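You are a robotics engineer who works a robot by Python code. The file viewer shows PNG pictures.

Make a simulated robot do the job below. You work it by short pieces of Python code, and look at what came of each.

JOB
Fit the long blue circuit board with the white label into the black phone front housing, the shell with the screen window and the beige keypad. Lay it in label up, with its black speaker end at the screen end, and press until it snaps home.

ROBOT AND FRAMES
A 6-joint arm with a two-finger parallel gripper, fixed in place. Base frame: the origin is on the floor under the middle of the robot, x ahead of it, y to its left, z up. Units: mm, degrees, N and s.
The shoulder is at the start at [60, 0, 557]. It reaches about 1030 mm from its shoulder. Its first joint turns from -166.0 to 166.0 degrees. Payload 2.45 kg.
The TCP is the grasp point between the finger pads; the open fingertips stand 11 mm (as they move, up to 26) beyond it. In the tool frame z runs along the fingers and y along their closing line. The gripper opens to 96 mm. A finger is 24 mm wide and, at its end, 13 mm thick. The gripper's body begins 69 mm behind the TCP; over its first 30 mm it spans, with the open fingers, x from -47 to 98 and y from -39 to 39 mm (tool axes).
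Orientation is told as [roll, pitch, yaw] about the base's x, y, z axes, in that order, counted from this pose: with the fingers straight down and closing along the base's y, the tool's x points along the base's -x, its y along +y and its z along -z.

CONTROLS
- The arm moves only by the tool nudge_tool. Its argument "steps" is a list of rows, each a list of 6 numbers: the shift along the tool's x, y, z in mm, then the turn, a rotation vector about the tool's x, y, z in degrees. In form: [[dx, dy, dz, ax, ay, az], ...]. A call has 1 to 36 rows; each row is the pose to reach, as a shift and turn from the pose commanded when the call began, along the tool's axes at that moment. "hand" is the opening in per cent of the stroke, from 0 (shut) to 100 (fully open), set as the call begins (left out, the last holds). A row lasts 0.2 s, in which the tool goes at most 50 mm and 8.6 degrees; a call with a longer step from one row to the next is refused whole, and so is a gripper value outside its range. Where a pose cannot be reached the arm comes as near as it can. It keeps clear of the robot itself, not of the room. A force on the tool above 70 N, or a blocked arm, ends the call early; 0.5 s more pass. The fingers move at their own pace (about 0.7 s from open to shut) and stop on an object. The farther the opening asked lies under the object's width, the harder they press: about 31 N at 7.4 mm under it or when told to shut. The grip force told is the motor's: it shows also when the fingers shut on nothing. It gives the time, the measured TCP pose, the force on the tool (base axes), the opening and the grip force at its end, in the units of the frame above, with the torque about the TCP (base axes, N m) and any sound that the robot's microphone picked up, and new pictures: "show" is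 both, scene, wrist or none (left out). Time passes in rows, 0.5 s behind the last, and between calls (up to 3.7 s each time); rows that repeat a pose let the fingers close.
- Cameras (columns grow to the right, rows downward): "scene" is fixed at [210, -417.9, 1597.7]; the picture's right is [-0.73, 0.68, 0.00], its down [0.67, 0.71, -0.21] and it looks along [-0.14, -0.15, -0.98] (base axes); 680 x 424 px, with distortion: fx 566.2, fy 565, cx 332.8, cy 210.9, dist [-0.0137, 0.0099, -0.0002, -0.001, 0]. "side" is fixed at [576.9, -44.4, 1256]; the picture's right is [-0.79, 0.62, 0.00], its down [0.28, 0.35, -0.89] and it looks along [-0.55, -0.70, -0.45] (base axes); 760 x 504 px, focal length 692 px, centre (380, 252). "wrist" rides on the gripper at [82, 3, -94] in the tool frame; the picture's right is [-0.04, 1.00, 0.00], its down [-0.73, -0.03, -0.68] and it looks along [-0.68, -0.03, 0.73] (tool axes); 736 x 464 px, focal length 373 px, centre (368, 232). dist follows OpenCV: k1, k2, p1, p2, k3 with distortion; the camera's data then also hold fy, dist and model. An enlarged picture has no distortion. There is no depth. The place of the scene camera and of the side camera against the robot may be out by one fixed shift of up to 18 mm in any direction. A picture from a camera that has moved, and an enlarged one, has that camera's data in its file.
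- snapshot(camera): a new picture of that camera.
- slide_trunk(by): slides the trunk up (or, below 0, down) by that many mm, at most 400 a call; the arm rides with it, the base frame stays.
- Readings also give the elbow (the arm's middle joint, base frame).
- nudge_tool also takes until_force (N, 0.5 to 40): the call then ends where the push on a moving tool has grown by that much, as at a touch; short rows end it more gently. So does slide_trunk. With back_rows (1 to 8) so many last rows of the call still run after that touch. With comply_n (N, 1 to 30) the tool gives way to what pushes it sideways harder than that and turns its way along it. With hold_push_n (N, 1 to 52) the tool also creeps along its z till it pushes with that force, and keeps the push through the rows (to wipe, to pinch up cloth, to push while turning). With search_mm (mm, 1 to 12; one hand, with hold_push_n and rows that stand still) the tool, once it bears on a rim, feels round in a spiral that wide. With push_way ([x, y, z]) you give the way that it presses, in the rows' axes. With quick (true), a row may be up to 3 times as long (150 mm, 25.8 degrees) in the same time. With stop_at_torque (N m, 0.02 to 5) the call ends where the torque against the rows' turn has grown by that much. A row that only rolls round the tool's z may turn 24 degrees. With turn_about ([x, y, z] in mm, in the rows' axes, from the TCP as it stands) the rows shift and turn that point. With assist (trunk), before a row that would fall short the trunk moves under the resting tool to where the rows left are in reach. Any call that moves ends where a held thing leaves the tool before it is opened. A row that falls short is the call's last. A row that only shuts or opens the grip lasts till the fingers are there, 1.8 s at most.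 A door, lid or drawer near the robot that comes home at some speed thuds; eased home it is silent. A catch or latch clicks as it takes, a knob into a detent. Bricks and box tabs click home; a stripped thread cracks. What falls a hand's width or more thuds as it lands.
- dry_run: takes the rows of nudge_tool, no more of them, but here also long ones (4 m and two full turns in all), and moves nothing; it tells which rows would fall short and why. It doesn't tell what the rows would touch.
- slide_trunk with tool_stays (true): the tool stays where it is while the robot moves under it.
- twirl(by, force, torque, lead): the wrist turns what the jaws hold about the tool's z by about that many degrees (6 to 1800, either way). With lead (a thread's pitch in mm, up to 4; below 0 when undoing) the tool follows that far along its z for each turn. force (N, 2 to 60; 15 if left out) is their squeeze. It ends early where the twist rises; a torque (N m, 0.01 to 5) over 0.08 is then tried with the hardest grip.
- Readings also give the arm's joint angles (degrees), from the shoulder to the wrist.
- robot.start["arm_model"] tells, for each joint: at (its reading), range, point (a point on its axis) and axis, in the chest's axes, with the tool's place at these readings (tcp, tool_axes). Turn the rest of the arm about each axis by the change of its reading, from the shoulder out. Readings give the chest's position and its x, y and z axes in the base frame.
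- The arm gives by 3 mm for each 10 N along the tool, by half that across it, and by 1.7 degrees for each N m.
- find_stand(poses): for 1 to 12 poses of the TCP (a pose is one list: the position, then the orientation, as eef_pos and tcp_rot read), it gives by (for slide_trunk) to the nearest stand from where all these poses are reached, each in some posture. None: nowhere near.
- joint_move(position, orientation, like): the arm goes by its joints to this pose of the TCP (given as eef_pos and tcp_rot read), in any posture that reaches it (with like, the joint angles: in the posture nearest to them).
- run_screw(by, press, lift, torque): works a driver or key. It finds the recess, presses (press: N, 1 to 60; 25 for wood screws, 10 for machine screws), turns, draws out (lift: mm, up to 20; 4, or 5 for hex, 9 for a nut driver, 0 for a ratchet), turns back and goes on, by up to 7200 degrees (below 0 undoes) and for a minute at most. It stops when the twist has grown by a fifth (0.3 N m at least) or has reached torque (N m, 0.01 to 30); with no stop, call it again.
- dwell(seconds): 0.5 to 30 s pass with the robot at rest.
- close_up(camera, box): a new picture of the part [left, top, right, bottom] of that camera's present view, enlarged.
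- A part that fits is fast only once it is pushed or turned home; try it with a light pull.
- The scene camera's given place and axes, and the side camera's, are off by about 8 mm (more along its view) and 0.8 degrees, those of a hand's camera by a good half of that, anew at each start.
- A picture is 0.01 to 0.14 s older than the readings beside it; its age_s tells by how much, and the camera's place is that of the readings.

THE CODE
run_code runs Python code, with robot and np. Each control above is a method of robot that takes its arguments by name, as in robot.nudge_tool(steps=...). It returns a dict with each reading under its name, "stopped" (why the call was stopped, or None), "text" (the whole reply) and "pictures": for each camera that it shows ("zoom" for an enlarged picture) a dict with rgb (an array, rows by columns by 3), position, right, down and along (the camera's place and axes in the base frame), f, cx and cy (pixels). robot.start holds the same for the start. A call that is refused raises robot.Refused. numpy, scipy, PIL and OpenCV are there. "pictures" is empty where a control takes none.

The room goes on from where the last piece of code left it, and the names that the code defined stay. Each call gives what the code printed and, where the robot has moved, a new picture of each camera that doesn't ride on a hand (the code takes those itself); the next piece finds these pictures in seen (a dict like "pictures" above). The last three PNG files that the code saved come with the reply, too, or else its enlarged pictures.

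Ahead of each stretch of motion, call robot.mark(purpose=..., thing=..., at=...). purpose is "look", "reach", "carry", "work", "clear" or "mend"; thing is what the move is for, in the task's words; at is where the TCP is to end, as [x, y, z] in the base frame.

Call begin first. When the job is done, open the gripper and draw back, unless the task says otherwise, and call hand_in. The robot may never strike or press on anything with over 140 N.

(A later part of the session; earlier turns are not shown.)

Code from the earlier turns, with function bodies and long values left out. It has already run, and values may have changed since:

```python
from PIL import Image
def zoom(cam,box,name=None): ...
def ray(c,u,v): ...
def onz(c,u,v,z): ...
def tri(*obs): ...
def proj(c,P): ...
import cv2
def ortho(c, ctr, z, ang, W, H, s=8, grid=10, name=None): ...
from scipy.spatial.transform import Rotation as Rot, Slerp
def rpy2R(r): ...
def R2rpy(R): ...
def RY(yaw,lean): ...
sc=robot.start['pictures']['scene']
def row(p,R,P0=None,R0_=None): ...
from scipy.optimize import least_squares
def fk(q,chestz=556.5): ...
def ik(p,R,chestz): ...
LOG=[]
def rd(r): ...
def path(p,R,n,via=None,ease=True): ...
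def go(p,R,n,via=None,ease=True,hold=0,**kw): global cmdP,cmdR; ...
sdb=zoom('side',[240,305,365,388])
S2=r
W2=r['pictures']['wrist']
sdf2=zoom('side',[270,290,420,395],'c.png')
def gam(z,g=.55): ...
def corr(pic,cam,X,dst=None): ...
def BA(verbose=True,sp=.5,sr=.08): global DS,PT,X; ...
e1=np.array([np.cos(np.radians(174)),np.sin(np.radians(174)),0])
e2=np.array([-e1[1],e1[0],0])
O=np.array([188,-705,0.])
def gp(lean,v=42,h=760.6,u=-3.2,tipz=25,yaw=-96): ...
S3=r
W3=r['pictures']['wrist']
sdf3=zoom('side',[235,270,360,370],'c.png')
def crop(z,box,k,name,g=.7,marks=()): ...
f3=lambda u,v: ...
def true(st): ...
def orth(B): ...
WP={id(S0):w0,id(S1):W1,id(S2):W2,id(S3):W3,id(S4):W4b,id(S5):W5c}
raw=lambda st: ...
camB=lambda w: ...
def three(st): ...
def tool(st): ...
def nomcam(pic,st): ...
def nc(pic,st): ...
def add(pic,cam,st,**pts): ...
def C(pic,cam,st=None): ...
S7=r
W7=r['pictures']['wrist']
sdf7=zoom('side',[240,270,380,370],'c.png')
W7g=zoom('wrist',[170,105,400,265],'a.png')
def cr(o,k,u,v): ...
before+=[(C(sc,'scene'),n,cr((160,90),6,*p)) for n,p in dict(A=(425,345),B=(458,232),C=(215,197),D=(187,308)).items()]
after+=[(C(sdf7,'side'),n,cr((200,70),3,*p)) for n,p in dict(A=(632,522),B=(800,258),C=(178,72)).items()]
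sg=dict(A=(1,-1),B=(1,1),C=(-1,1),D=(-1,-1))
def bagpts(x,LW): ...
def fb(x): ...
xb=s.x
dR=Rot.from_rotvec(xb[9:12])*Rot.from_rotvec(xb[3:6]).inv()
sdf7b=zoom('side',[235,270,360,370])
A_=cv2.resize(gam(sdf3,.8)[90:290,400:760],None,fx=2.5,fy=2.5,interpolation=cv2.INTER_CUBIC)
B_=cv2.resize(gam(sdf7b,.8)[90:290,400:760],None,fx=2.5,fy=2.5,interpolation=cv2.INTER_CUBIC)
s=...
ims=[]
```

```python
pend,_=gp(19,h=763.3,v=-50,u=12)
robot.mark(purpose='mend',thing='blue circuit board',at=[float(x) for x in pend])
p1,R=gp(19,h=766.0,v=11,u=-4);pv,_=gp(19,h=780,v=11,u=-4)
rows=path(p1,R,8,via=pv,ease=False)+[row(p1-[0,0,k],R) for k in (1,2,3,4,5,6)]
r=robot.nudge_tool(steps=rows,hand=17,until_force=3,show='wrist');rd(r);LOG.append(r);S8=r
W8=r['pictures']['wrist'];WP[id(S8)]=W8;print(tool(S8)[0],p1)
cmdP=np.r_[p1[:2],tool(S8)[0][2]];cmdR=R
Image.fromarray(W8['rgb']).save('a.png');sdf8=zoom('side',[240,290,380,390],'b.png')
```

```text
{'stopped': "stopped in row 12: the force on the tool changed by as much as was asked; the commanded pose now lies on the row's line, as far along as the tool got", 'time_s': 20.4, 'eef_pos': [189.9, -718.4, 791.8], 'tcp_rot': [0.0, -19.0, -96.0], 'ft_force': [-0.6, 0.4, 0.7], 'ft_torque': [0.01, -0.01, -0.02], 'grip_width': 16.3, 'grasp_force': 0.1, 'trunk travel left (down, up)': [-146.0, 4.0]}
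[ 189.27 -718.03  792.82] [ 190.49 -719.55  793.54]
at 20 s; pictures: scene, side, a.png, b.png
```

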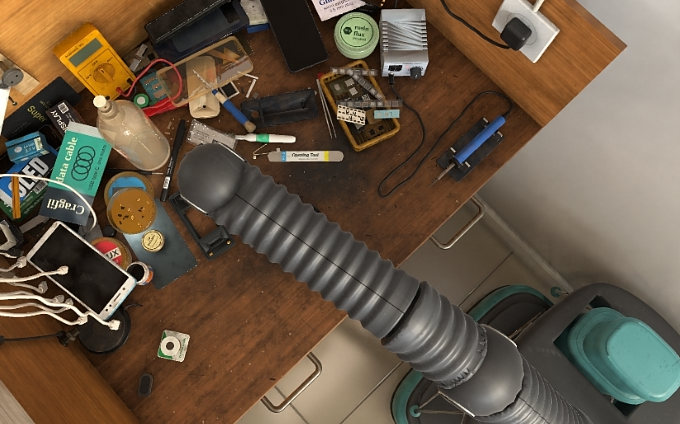

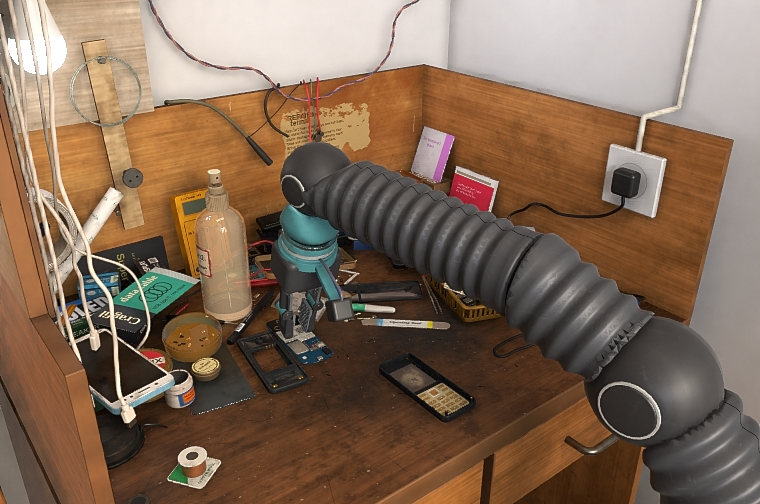

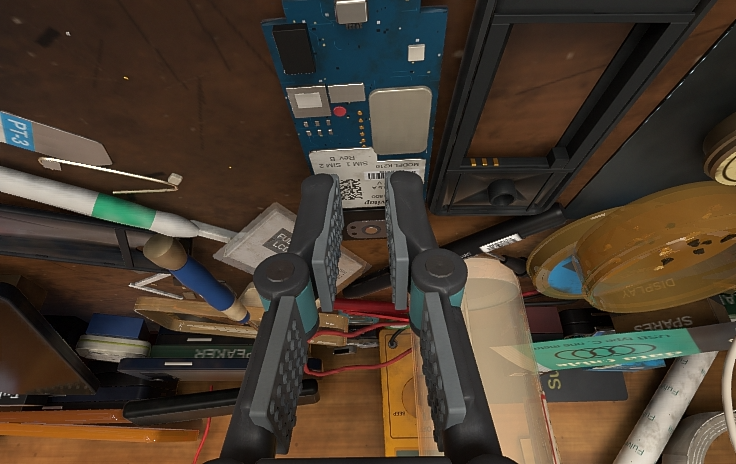

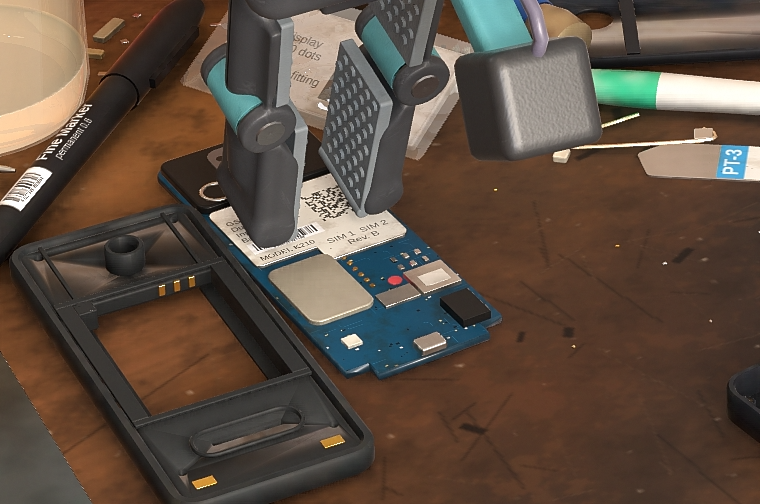

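```python
dn=[float(x) for x in cmdR.T@[0,0,-1]]
r=go(cmdP+16*e1-62*e2,cmdR,12,hold_push_n=6,push_way=dn,show='wrist');S9=r
print(r['text'])
W9=r['pictures']['wrist'];WP[id(S9)]=W9;print(tool(S9)[0])
Image.fromarray(W9['rgb']).save('a.png');sdf9=zoom('side',[260,300,400,400],'b.png')
```

```text
{'stopped': None, 'time_s': 23.2, 'eef_pos': [180.0, -654.9, 791.0], 'tcp_rot': [0.1, -19.3, -96.0], 'ft_force': [-0.7, -1.6, 5.5], 'ft_torque': [-0.01, 0.03, 0.02], 'grip_width': 16.3, 'grasp_force': 0.0, 'trunk travel left (down, up)': [-146.0, 4.0]}
time_s: 23.2
eef_pos: [180.0, -654.9, 791.0]
tcp_rot: [0.1, -19.3, -96.0]
ft_force: [-0.7, -1.6, 5.5]
ft_torque: [-0.01, 0.03, 0.02]
grip_width: 16.3
grasp_force: 0.0
joint angles: [77.7, 24.8, 0.0, 66.8, -6.2, 70.2, 19.5]
elbow: [103.8, -206.2, 972.9]
joints allow a turn about the tool's z of: [150.0, -190.0]
trunk travel left (down, up): [-146.0, 4.0]
chest position: [-0.1, -0.7, 611.3]
chest axes: [[1.0, 0.0, 0.0001], [0.0, 1.0, 0.0], [-0.0001, 0.0, 1.0]]
[ 179.58 -654.88  791.7 ]
at 23 s; pictures: scene, side, a.png, b.png
```

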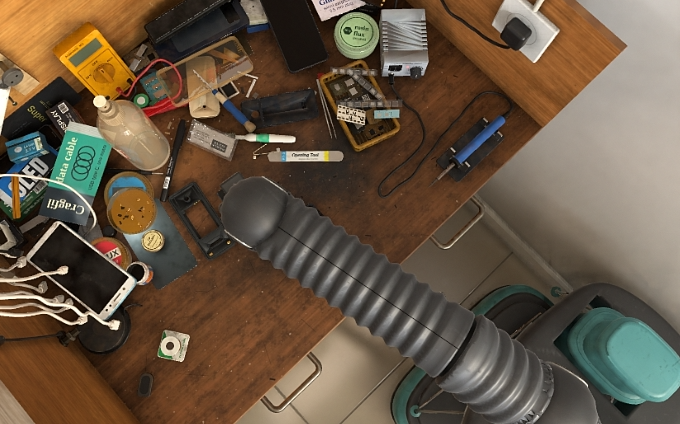

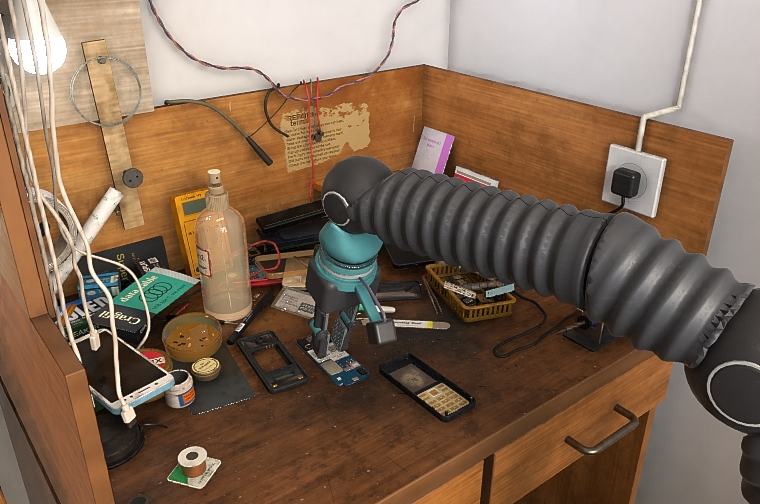

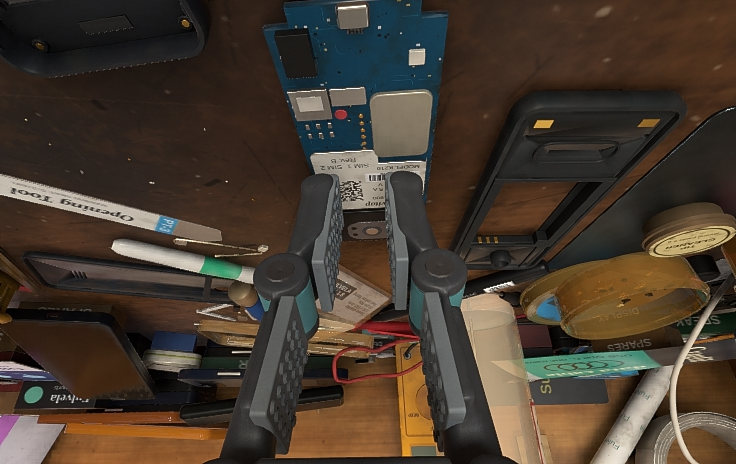

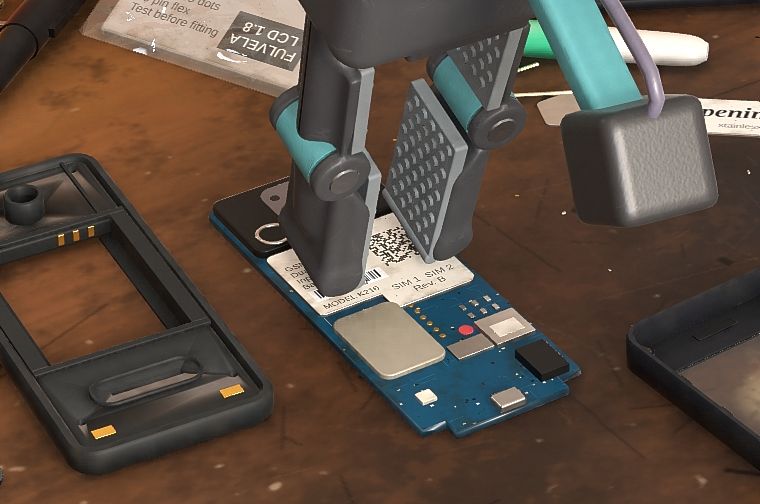

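```python
zg=zoom('scene',[165,100,275,175],'a.png')
sg9=zoom('side',[245,262,345,332],'b.png')
c=C(zg,'scene');c['rgb']=gam(zg,.8)
ortho(c,[160,-780],768,180,140,140,s=6,name='c.png');
W9h=zoom('wrist',[0,0,230,110])
```

```text
at 23 s; pictures: a.png, b.png, c.png
```

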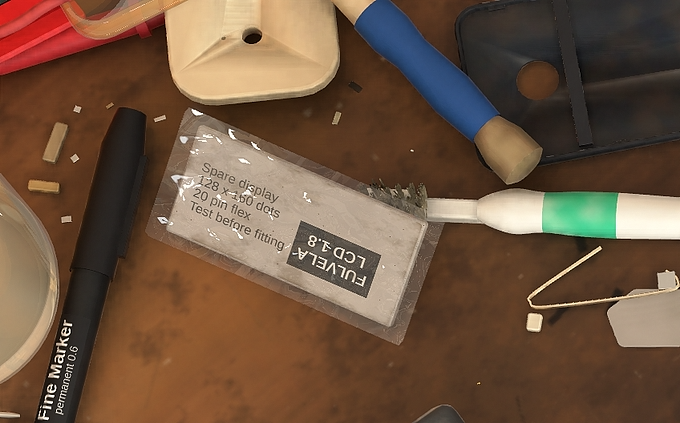

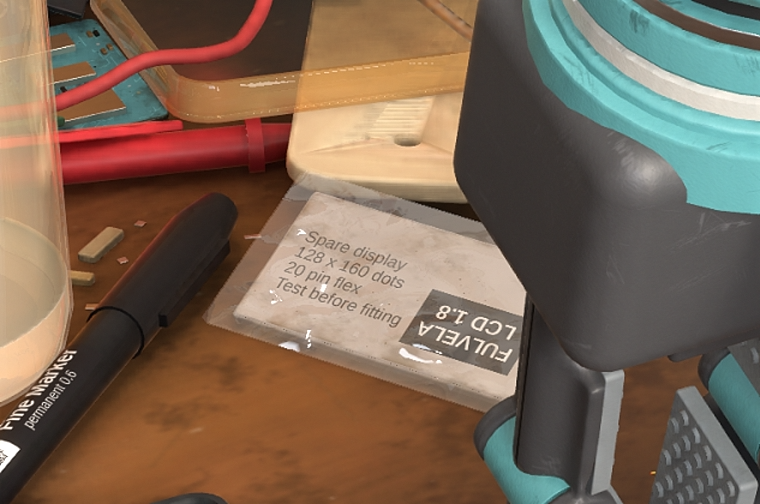

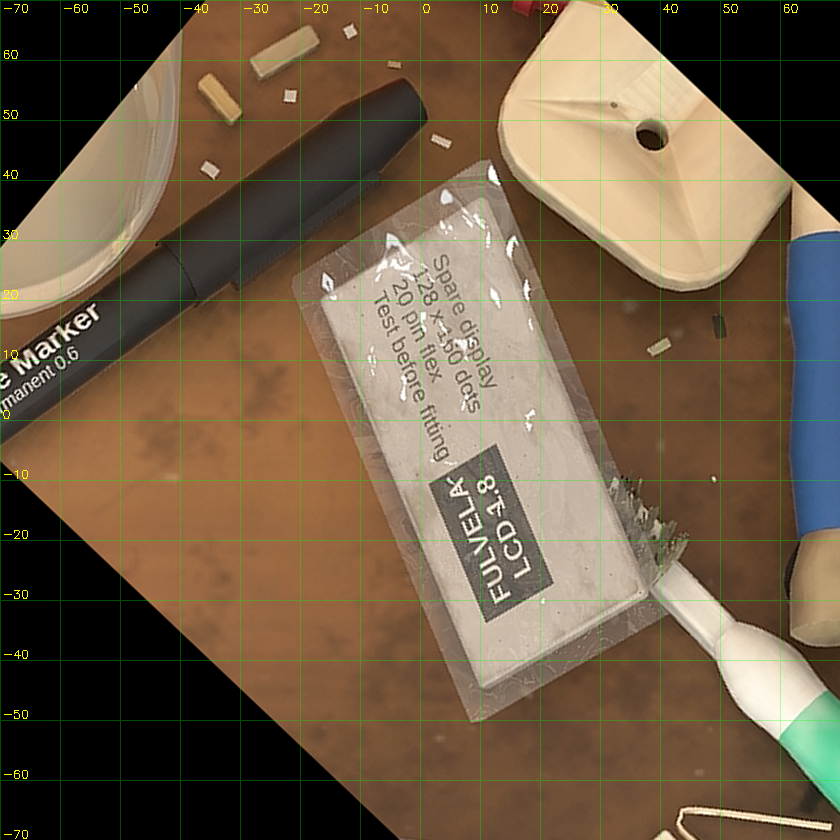

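```python
after+=[(C(zg,'scene'),n,p) for n,p in dict(A=(389,324),B=(425,221),C=(199,123),D=(165,227)).items()]
after+=[(C(sg9,'side'),n,p) for n,p in dict(C=(316,193),D=(234,312)).items()]
s=least_squares(fb,xb);xb=s.x;print(np.abs(s.fun).max(),xb[12:])
BP=bagpts(xb[6:12],xb[12:]);print(BP)
dR=Rot.from_rotvec(xb[9:12])*Rot.from_rotvec(xb[3:6]).inv();print('turn',np.degrees(dR.magnitude()))
M=(BP['B']+BP['C'])/2;t=(BP['C']-BP['B'])*[1,1,0];t/=np.linalg.norm(t);n_=np.array([t[1],-t[0],0]);print(M,t,n_)
def bagpose(lean,yaw,off,zc,tt=-3,w=38.4):
    R=RY(yaw,lean);c=M+n_*off+t*tt;c[2]=zc;return c-R@[12,-w/2,25.5],R
for lean in (22,24,26,28,30):
    print(lean,[ik(*bagpose(lean,-66,7,zc),611.3)[0].round(0) for zc in (766,786)])
print(tri((C(zg,'scene'),253,36),(C(sg9,'side'),407,142)),tri((C(zg,'scene'),398,186),(C(sdf3,'side'),*cr((400,90),2.5,300,150))))
```

```text
7.075657269844271 [69.5  30.77]
{'A': array([ 149.55, -738.33,  764.02]), 'B': array([ 123.77, -749.06,  776.93]), 'C': array([ 150.4 , -813.26,  776.79]), 'D': array([ 176.18, -802.53,  763.89])}
turn 28.68169711844625
[ 137.08 -781.16  776.86] [ 0.38 -0.92 -0.  ] [-0.92 -0.38  0.  ]
22 [array([ 86.,  51.,   0.,  22.,   7.,  87., -19.]), array([ 86.,  54.,   0.,  11.,   7.,  93., -18.])]
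24 [array([ 86.,  46.,   0.,  31.,   8.,  80., -20.]), array([ 86.,  51.,   0.,  18.,   8.,  88., -18.])]
26 [array([ 86.,  43.,   0.,  37.,   9.,  76., -20.]), array([ 86.,  46.,   0.,  29.,   9.,  81., -20.])]
28 [array([ 86.,  41.,   0.,  42.,  10.,  71., -21.]), array([ 86.,  43.,   0.,  36.,  10.,  76., -20.])]
30 [array([ 87.,  39.,   0.,  46.,  11.,  67., -22.]), array([ 87.,  40.,   0.,  41.,  11.,  71., -21.])]
(array([ 121.82, -824.93,  772.83]), [np.float64(0.1234106762934001), np.float64(0.12341067629342403)]) (array([ 119.83, -762.42,  770.96]), [np.float64(1.824906456274104), np.float64(1.824906456274005)])
at 23 s; pictures: none, as the robot has not moved
```

```python
def spline(pts,R,n,r0=0.0,r1=1.0):
    from math import comb
    P=[cmdP]+[np.array(p,float) for p in pts];k=len(P)-1;sl=Slerp([0,1],Rot.from_matrix([cmdR,R]));out=[]
    for i in range(1,n+1):
        t=i/n;t=.5*t+.5*(3*t*t-2*t**3)
        q=sum(comb(k,j)*t**j*(1-t)**(k-j)*P[j] for j in range(k+1))
        s=np.clip((t-r0)/(r1-r0),0,1);out.append((q,sl(s).as_matrix()))
    return out
def run(poses,**kw):
    global cmdP,cmdR
    r=robot.nudge_tool(steps=[row(*x) for x in poses],show='wrist',**kw);WP[id(r)]=r['pictures']['wrist'];LOG.append(r);rd(r)
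    if r['stopped']: cmdP,cmdR=tool(r);print(r['text'])
    else: cmdP,cmdR=np.array(poses[-1][0]),poses[-1][1]
    if 'sound' in r['text']: print(r['text'])
    print('est',tool(r)[0],'cmd',cmdP);return r
cmdP=np.array([179.7,-654.8,789.8])
ph,Rb=bagpose(26,-66,7,785,tt=-4)
pe=bagpose(26,-66,7,766,tt=-4)[0]+24*np.array([.85,.53,0])
robot.mark(purpose='mend',thing='bagged spare display',at=[float(x) for x in pe])
ps=spline([cmdP+[0,0,35],ph+[10,50,6],ph],Rb,12,r0=.15)
for q,R in ps: print(q+R@[12,-25,25],q+R@[12,25,25])
print(robot.dry_run(steps=[row(*x) for x in ps])['text'])
S10=run(ps,hand=40)
W10=S10['pictures']['wrist'];W10g=zoom('wrist',[200,100,520,300],'a.png');sg10=zoom('side',[250,255,370,335],'b.png')
```

```text
[ 154.99 -649.52  767.35] [ 204.72 -654.75  767.35]
[ 154.23 -651.77  773.2 ] [ 203.95 -657.    773.2 ]
[ 152.46 -657.62  778.82] [ 202.33 -661.22  778.92]
[ 149.7  -667.3   783.54] [ 199.69 -668.03  783.77]
[ 146.12 -680.15  786.98] [ 196.07 -677.8   787.31]
[ 142.   -695.57  789.  ] [ 191.69 -690.04  789.39]
[ 137.68 -712.59  789.73] [ 186.92 -703.9   790.14]
[ 133.55 -730.03  789.47] [ 182.16 -718.32  789.84]
[ 129.93 -746.68  788.58] [ 177.79 -732.2   788.87]
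[ 127.06 -761.45  787.43] [ 174.11 -744.55  787.63]
[ 125.   -773.52  786.32] [ 171.29 -754.64  786.41]
[ 123.69 -782.3   785.45] [ 169.37 -761.96  785.45]
every row is in reach
{'stopped': None, 'time_s': 26.2, 'eef_pos': [147.8, -771.9, 813.8], 'tcp_rot': [0.0, -26.2, -66.1], 'ft_force': [0.5, 0.2, 0.4], 'ft_torque': [0.0, 0.01, 0.02], 'grip_width': 38.5, 'grasp_force': 0.1, 'trunk travel left (down, up)': [-146.0, 4.0]}
est [ 146.97 -772.34  813.96] cmd [ 146.46 -771.97  813.18]
at 26 s; pictures: scene, side, a.png, b.png
```

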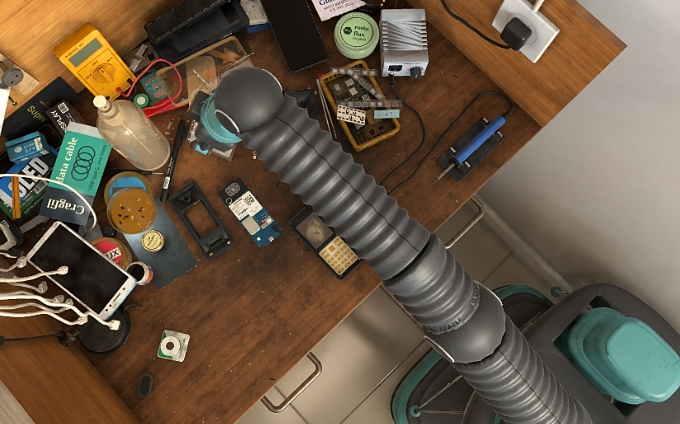

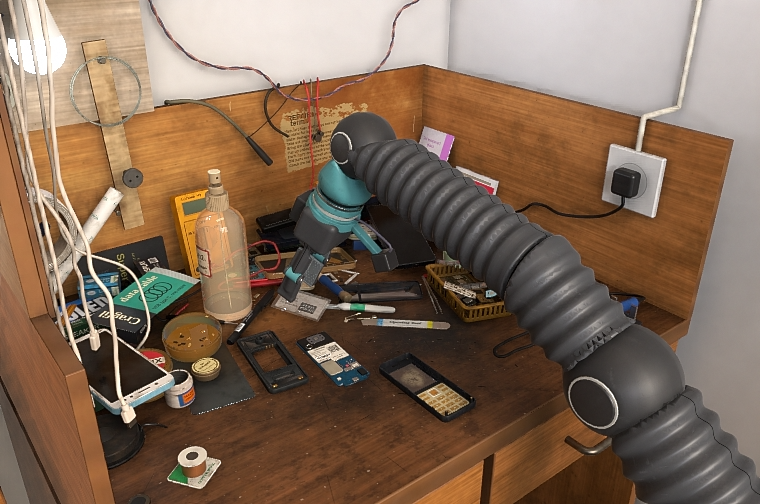

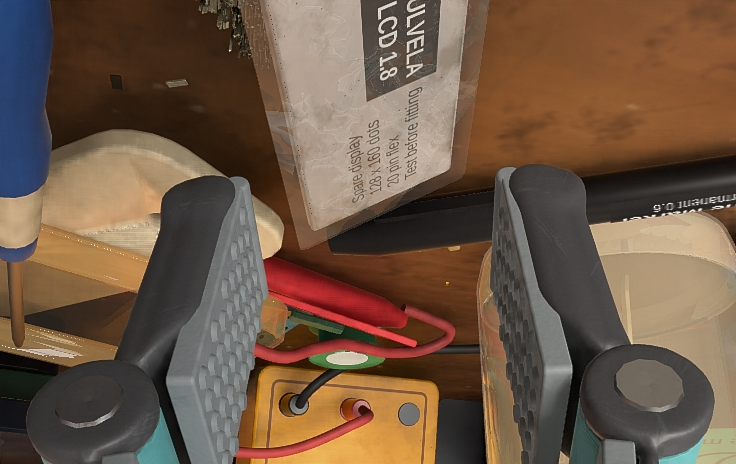

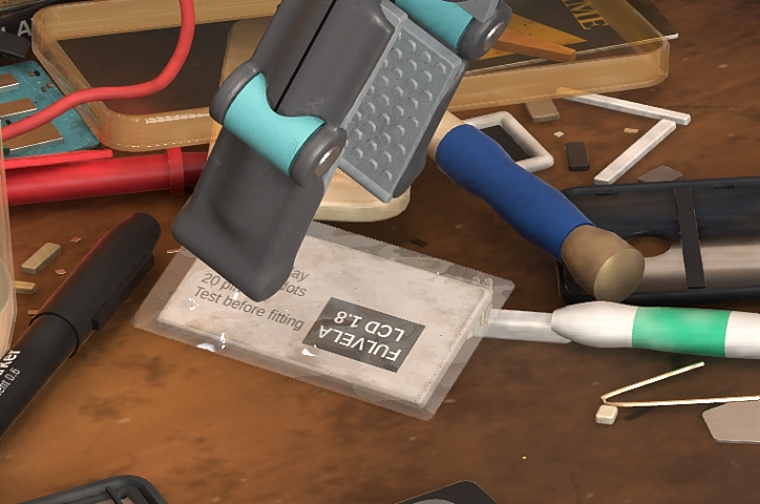

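```python
def fingerbox(P,R,sgn,w,tip=25.5,ln=14):
    return [P+R@[x,sgn*y,z] for z in (tip,tip-ln) for x,y in((12,w/2),(12,w/2+13),(-12,w/2+13),(-12,w/2))]
def draw(c,boxes,name,g=.8):
    im=gam(c,g).copy()
    for b in boxes:
        q=[tuple(int(round(a)) for a in proj(c,p)) for p in b]
        for i in range(4):
            cv2.line(im,q[i],q[(i+1)%4],(255,0,0),1)
            if len(q)>4: cv2.line(im,q[i],q[i+4],(0,255,0),1)
    Image.fromarray(im).save(name)
pd_,_=bagpose(26,-66,7,766,tt=-4)
bx=[fingerbox(pd_,Rb,s,38.4) for s in(-1,1)]
W10h=zoom('wrist',[200,40,520,240])
draw(C(W10h,'wrist',S10),bx+[[BP[k] for k in 'ABCD']],'a.png');draw(C(zg,'scene'),bx,'b.png')
zB=zoom('scene',[210,170,290,252],'c.png');sB=zoom('side',[285,322,385,392])
```

```text
at 26 s; pictures: a.png, b.png, c.png
```

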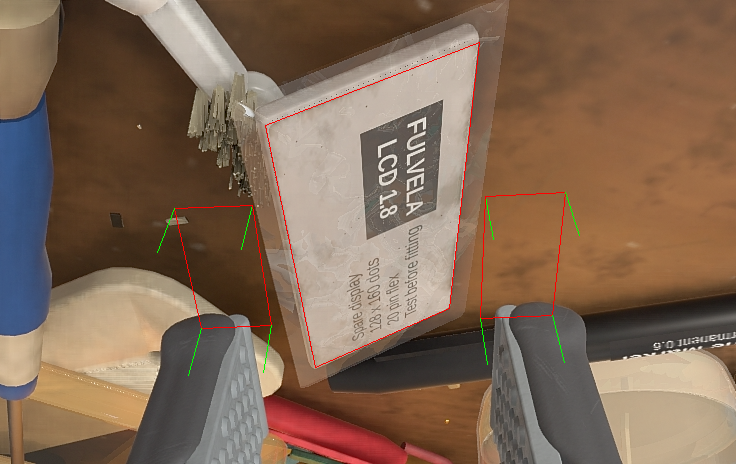

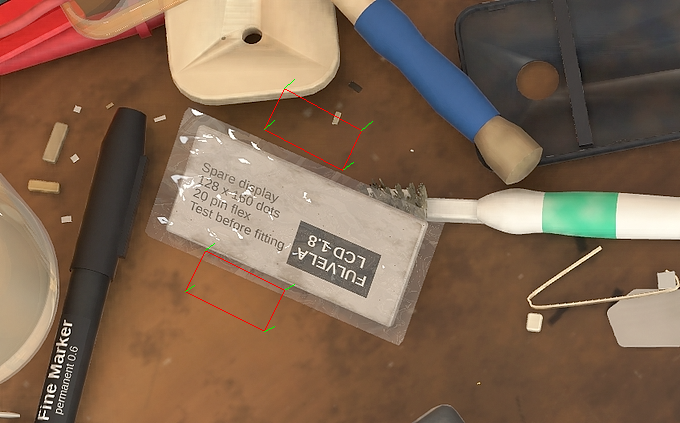

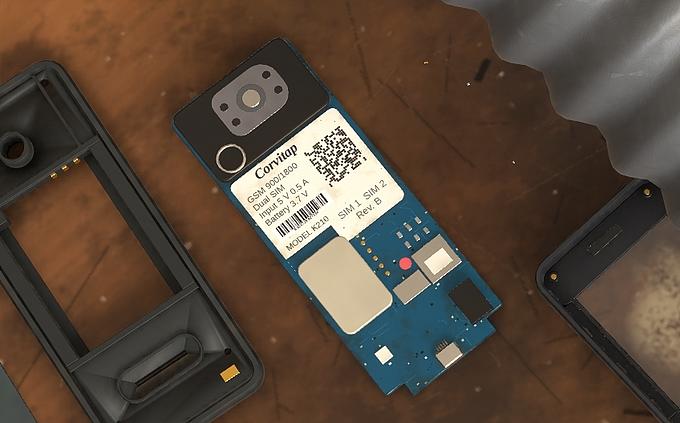

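```python
ps=[(cmdP+(pd_-cmdP)*k,Rb) for k in (.2,.45,.7,.9)]
for i,k in enumerate((.04,.16,.32,.5,.68,.86,1.)): ps.append((pd_+(pe-pd_)*k,RY(-66+7*k,26)))
S11=run(ps,until_force=5)
W11h=zoom('wrist',[200,40,520,260],'a.png');sg11=zoom('side',[235,262,355,342],'b.png')
```

```text
{'stopped': None, 'time_s': 28.8, 'eef_pos': [165.9, -759.3, 792.6], 'tcp_rot': [0.0, -26.2, -59.0], 'ft_force': [0.3, 0.4, 0.3], 'ft_torque': [0.01, -0.03, -0.01], 'grip_width': 38.5, 'grasp_force': 0.0, 'trunk travel left (down, up)': [-146.0, 4.0]}
est [ 166.62 -759.68  793.2 ] cmd [ 166.86 -759.25  794.18]
at 29 s; pictures: scene, side, a.png, b.png
```

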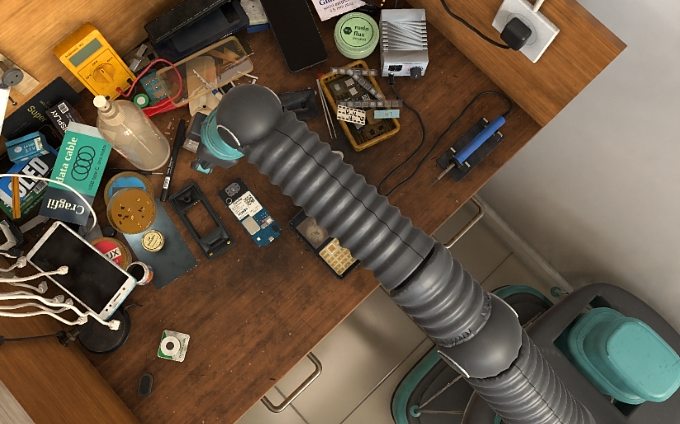

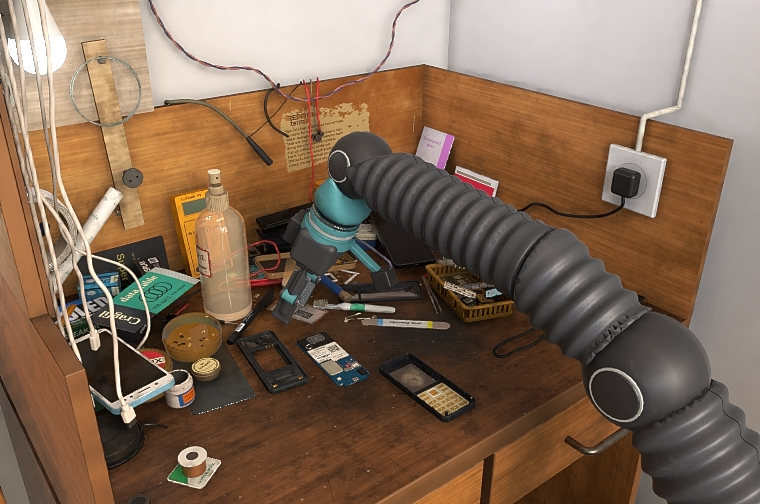

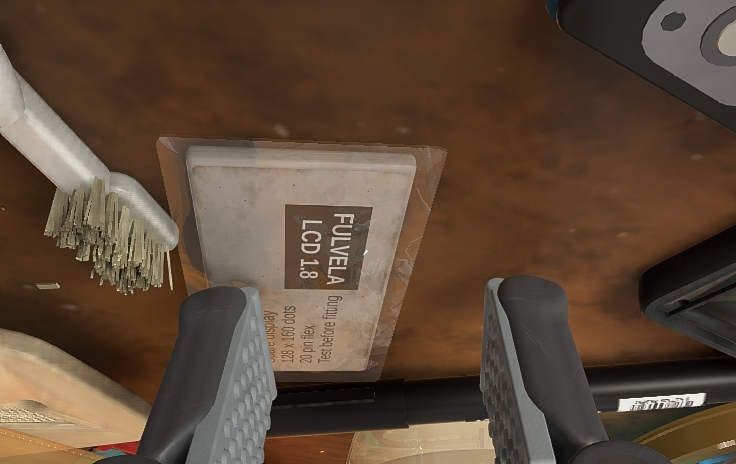

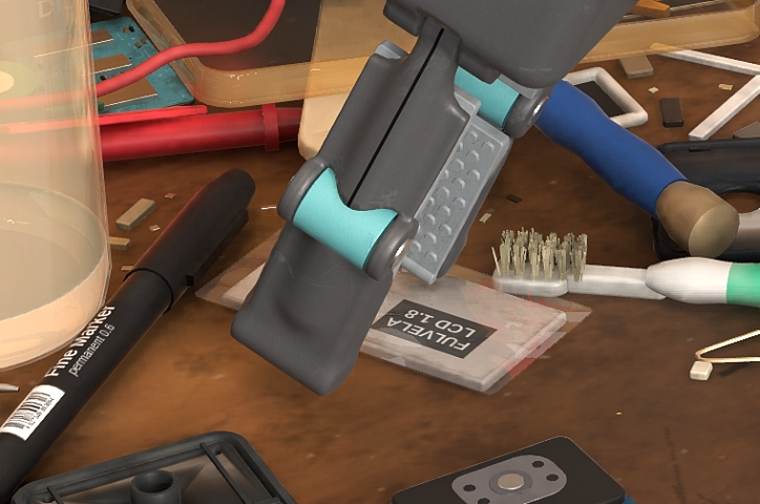

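```python
cw=C(W11h,'wrist',S11);a_,b_,d_=[onz(cw,*p,763.6) for p in((412,168),(189,161),(368,370))]
print(a_,b_,d_,np.degrees(np.arctan2(*(d_-a_)[1::-1])),(b_+d_)/2-xb[:3])
OB=np.array([182.5,-646.5,0])
c=C(zB,'scene');c['rgb']=gam(zB,.8);ortho(c,OB,762.8,174.5,100,130,s=7,name='a.png');
c=C(sB,'side');c['rgb']=gam(sB,.8);ortho(c,OB,762.8,174.5,100,130,s=7,name='b.png');
Image.fromarray(gam(sB,.7)).save('c.png')
for z in (786,800,815): print(ik(np.array([181.5,-655,z]),RY(-95.5,0),611.3)[:2])
```

```text
[ 158.69 -732.73  763.6 ] [ 131.03 -745.4   763.6 ] [ 185.63 -796.94  763.6 ] -67.2326063231322 [14.27  9.58 -7.78]
(array([79.49, 38.84,  0.  , 42.52,  0.  , 98.64, 16.  ]), np.float64(4.547473508864641e-13))
(array([ 79.49,  39.94,   0.  ,  38.39,   0.  , 101.67,  16.  ]), np.float64(1.1368683772161603e-13))
(array([ 79.49,  41.61,   0.  ,  32.96,   0.  , 105.42,  16.  ]), np.float64(3.410605131648481e-13))
at 29 s; pictures: a.png, b.png, c.png
```

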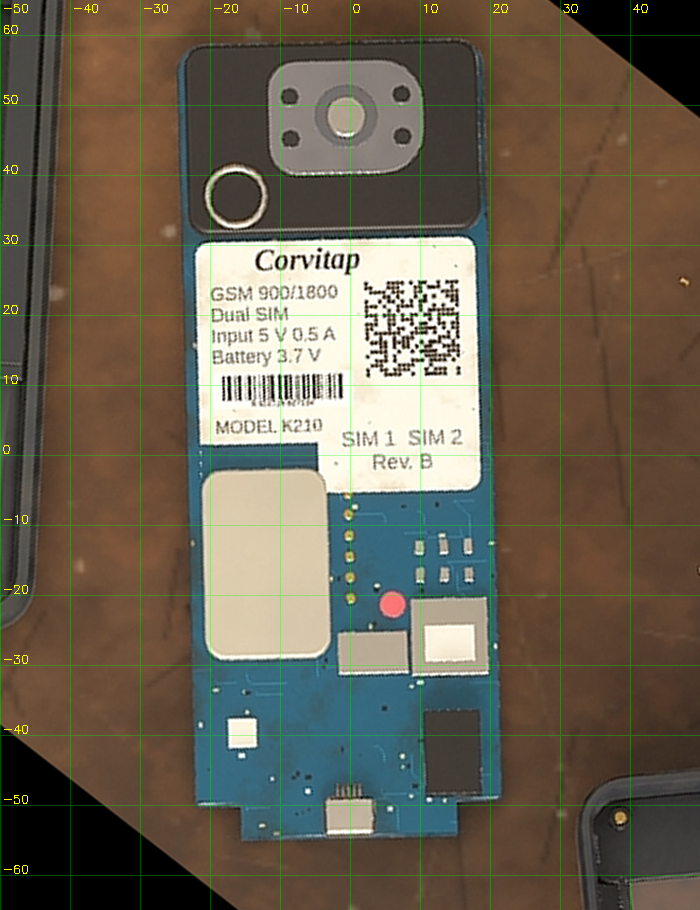

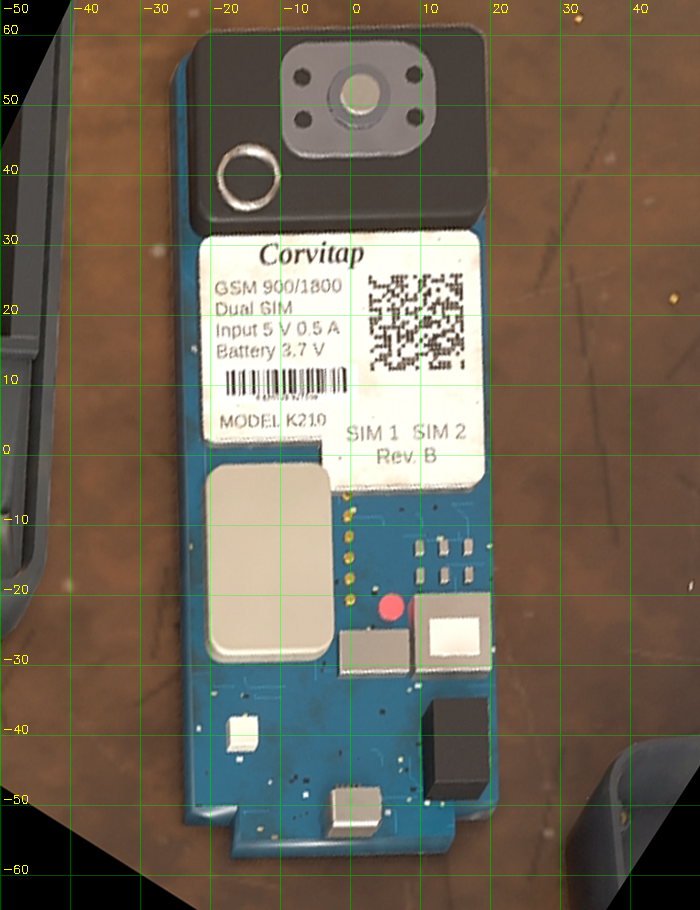

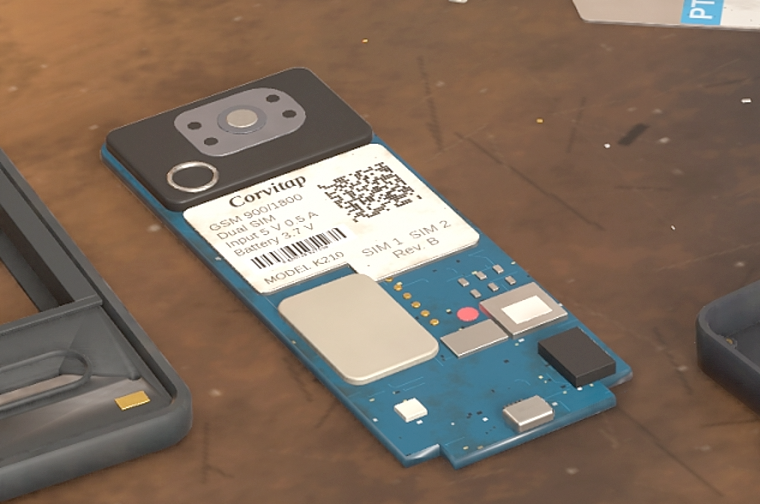

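```python
def ax(a): t=np.radians(a);return np.array([np.cos(t),np.sin(t),0]),np.array([-np.sin(t),np.cos(t),0])
f1,f2=ax(174.5);G=OB-1.5*f1+9*f2;Rg=RY(-94.3,0);print(G)
robot.mark(purpose='reach',thing='blue circuit board',at=[float(G[0]),float(G[1]),785.])
ps=spline([cmdP+[0,6,32],G+[-3,-25,812],G+[0,0,795]],Rg,13,r0=.15,r1=.95)
for q,R in ps: print(np.array([q+R@[12,-38,25],q+R@[12,38,25]]).ravel(),ik(q,R,611.3)[0][3].round())
d=robot.dry_run(steps=[row(*x) for x in ps])['text'];print(d);assert d.startswith('every')
S12=run(ps,hand=53)
W12=S12['pictures']['wrist'];W12b=zoom('wrist',[200,0,540,290],'a.png');s12=zoom('side',[275,305,395,392],'b.png')
```

```text
[ 183.13 -655.6     0.  ]
[ 134.46 -777.7   770.65  199.61 -738.56  770.65] 40.0
[ 134.82 -774.8   775.31  199.97 -735.65  775.31] 40.0
[ 134.97 -768.35  779.43  201.07 -730.85  779.85] 40.0
[ 134.8  -757.32  782.41  203.15 -724.12  783.74] 37.0
[ 135.19 -743.58  784.19  205.67 -715.23  786.25] 36.0
[ 136.13 -727.79  784.67  208.49 -704.68  787.19] 35.0
[ 137.53 -710.88  783.93  211.41 -693.23  786.61] 35.0
[ 139.25 -693.98  782.21  214.22 -681.8   784.75] 36.0
[ 141.08 -678.15  779.86  216.74 -671.25  781.98] 36.0
[ 142.85 -664.29  777.23  218.81 -662.28  778.71] 37.0
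[ 144.42 -652.98  774.65  220.38 -655.29  775.38] 37.0
[ 145.65 -644.61  772.37  221.44 -650.3   772.37] 37.0
[ 146.14 -640.79  770.    221.92 -646.49  770.  ] 39.0
every row is in reach
{'stopped': None, 'time_s': 31.7, 'eef_pos': [183.4, -655.7, 793.8], 'tcp_rot': [0.1, -0.3, -94.0], 'ft_force': [0.3, 0.2, 0.3], 'ft_torque': [-0.01, -0.02, 0.0], 'grip_width': 50.5, 'grasp_force': 0.0, 'trunk travel left (down, up)': [-146.0, 4.0]}
est [ 183.01 -655.64  793.88] cmd [ 183.13 -655.6   795.  ]
at 32 s; pictures: scene, side, a.png, b.png
```

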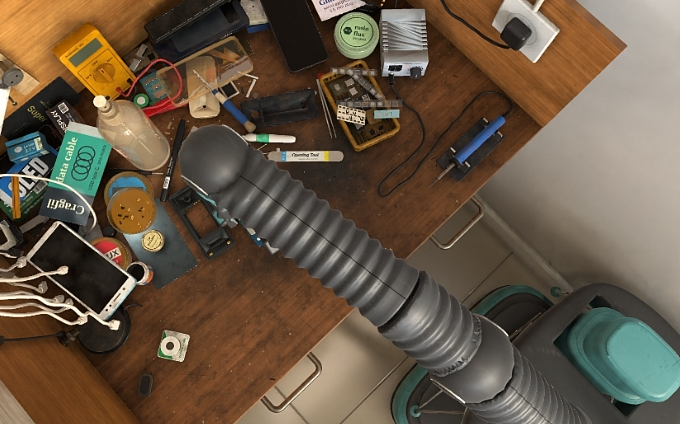

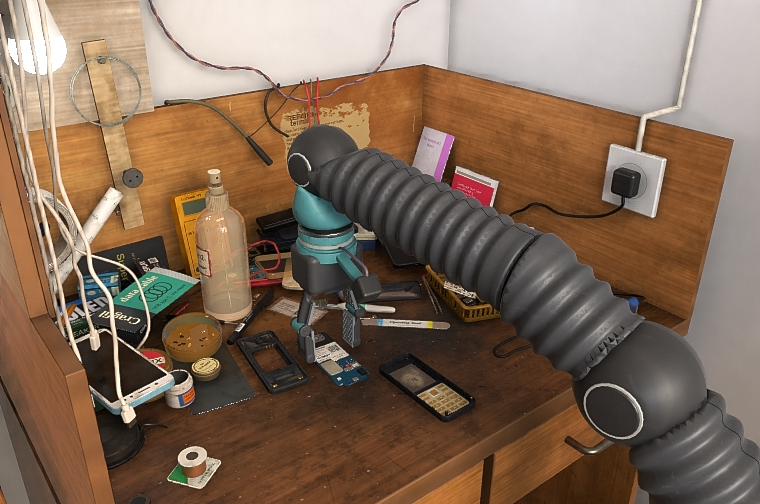

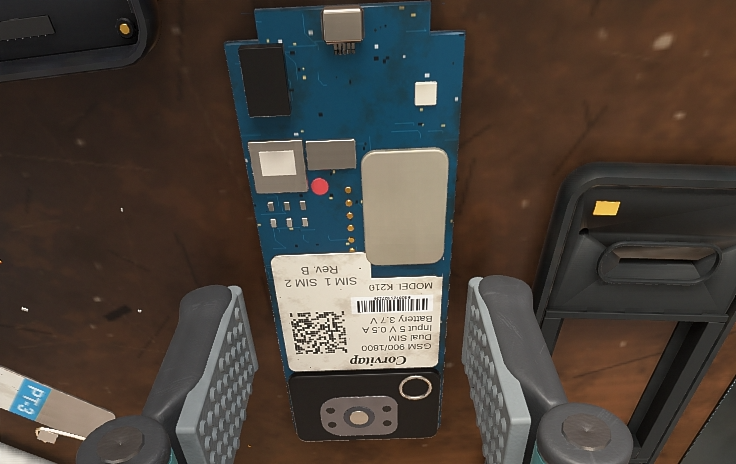

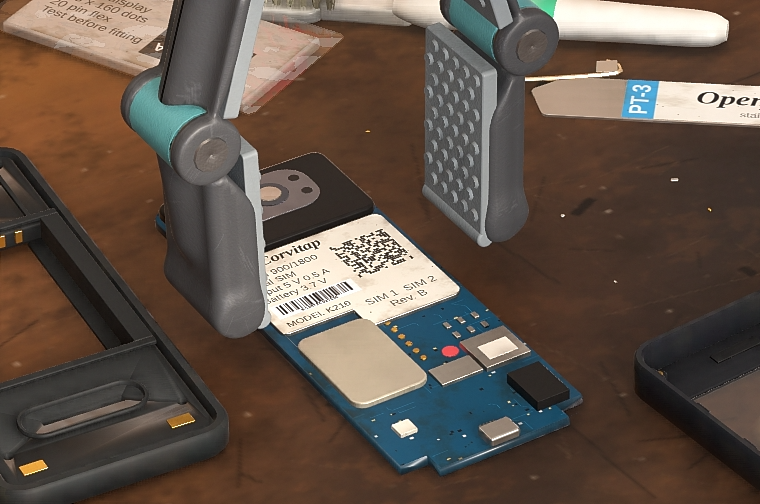

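```python
P,R=tool(S12);c=C(W12b,'wrist',S12);c['rgb']=gam(W12b,.7)
ortho(c,P,762.8,R2rpy(R)[2]+270,110,130,s=7,name='a.png');print(R2rpy(R))
```

```text
[  0.1   -0.26 -93.99]
at 32 s; pictures: a.png
```

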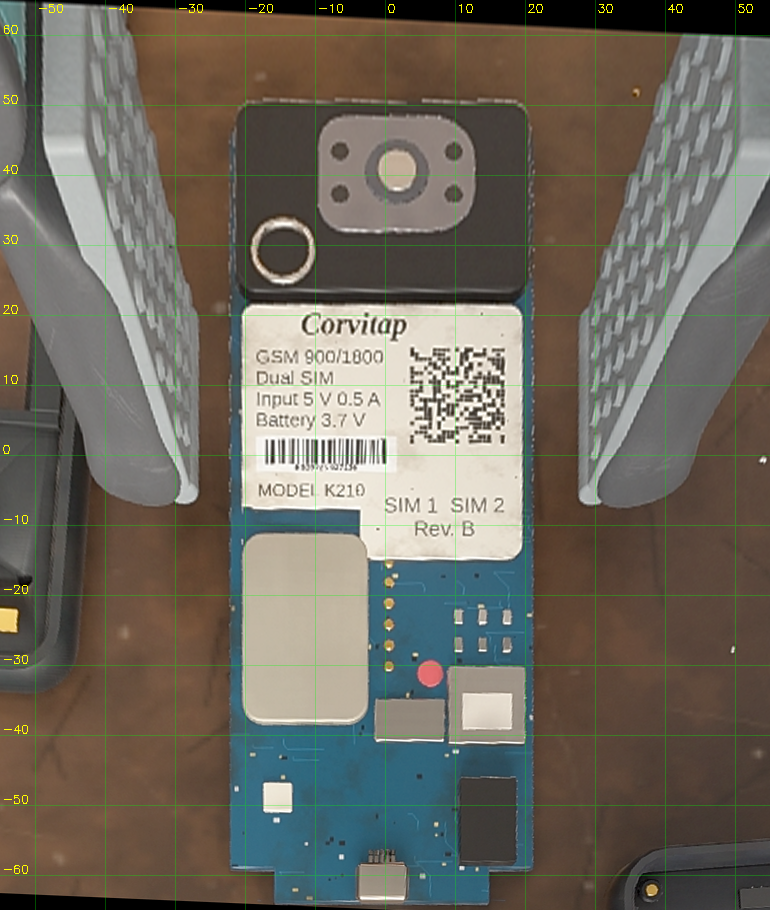

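```python
p0=cmdP.copy()
ps=[(p0+[0.1,0,-k],Rg) for k in (2.5,5,7,8.5,9.5,10.3,11.1,11.9,12.7,13.5,14.3,15)]
S13=run(ps,until_force=4);cmdP=np.r_[p0[0]+.1,p0[1],cmdP[2]];cmdR=Rg
W13b=zoom('wrist',[250,100,480,245],'a.png');s13=zoom('side',[290,325,375,385],'b.png')
```

```text
{'stopped': "stopped in row 10: the force on the tool changed by as much as was asked; the commanded pose now lies on the row's line, as far along as the tool got", 'time_s': 34.3, 'eef_pos': [183.7, -655.7, 784.9], 'tcp_rot': [0.0, -0.3, -93.9], 'ft_force': [0.2, -0.3, 0.1], 'ft_torque': [0.01, 0.07, 0.04], 'grip_width': 50.5, 'grasp_force': 0.4, 'trunk travel left (down, up)': [-146.0, 4.0]}
time_s: 34.3
eef_pos: [183.7, -655.7, 784.9]
tcp_rot: [0.0, -0.3, -93.9]
ft_force: [0.2, -0.3, 0.1]
ft_torque: [0.01, 0.07, 0.04]
grip_width: 50.5
grasp_force: 0.4
joint angles: [79.3, 38.8, 0.0, 42.8, 0.0, 98.2, 14.7]
elbow: [116.1, -287.2, 911.0]
joints allow a turn about the tool's z of: [150.0, -180.0]
trunk travel left (down, up): [-146.0, 4.0]
chest position: [-0.1, -0.9, 611.3]
chest axes: [[1.0, 0.0, 0.0], [0.0, 1.0, 0.0002], [0.0, -0.0002, 1.0]]
stopped in row 10: the force on the tool changed by as much as was asked; the commanded pose now lies on the row's line, as far along as the tool got
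est [ 183.36 -655.41  784.13] cmd [ 183.36 -655.41  784.13]
at 34 s; pictures: scene, side, a.png, b.png
```

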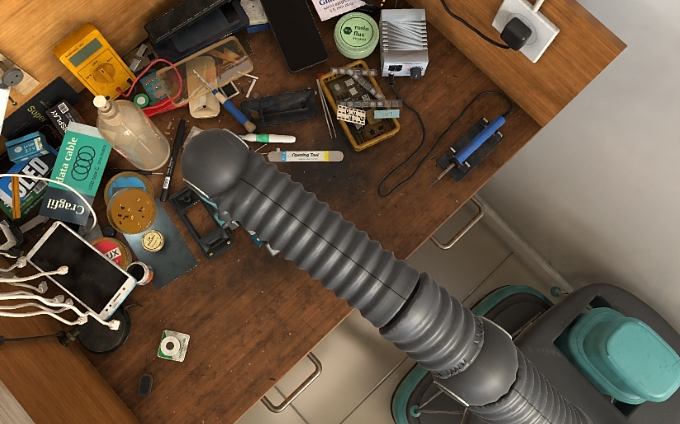

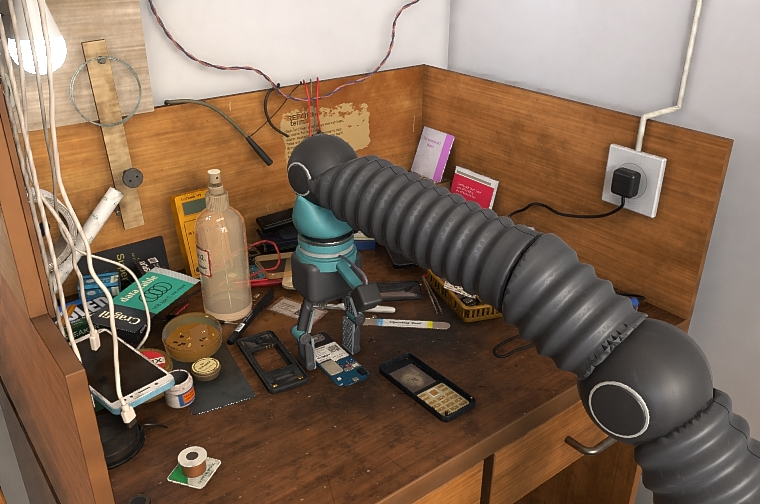

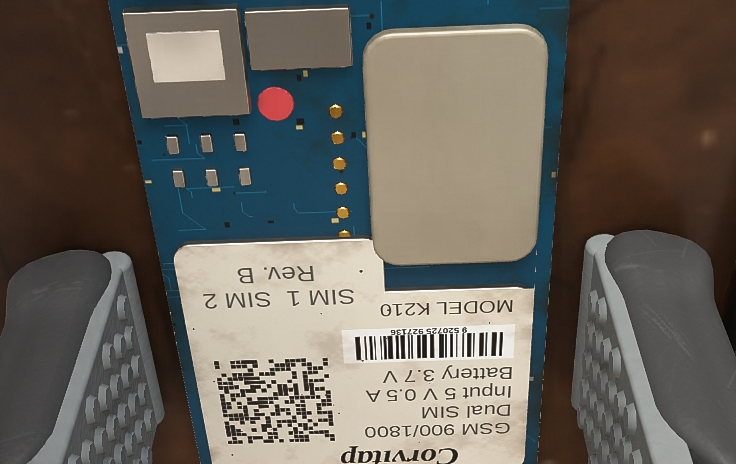

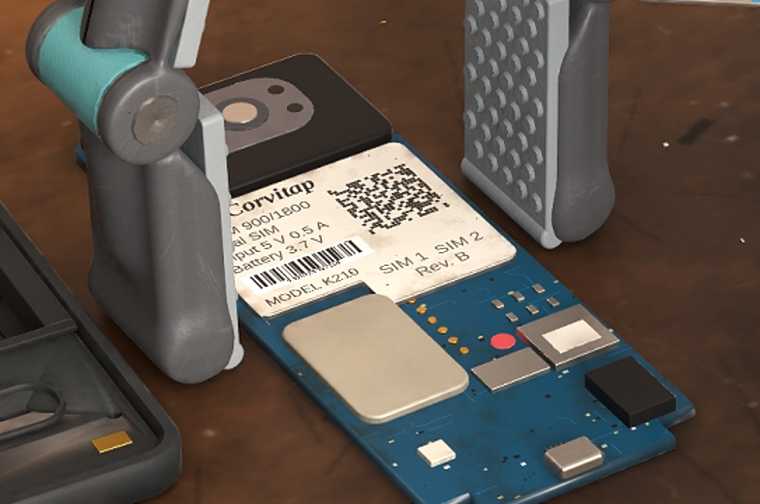

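```python
p0=cmdP+[0,0,-.4]
S14=run([(p0,Rg)]*5,hand=33)
W14b=zoom('wrist',[250,100,480,245],'a.png');s14=zoom('side',[290,325,375,385],'b.png')
W14a=zoom('wrist',[200,0,540,300],'c.png')
```

```text
{'stopped': None, 'time_s': 35.8, 'eef_pos': [183.9, -654.8, 785.6], 'tcp_rot': [0.0, -0.3, -93.9], 'ft_force': [1.0, -0.3, 3.6], 'ft_torque': [0.04, 0.01, -0.03], 'grip_width': 44.1, 'grasp_force': 30.9, 'trunk travel left (down, up)': [-146.0, 4.0]}
est [ 183.12 -655.35  785.8 ] cmd [ 183.23 -655.6   783.73]
at 36 s; pictures: scene, side, a.png, b.png, c.png
```

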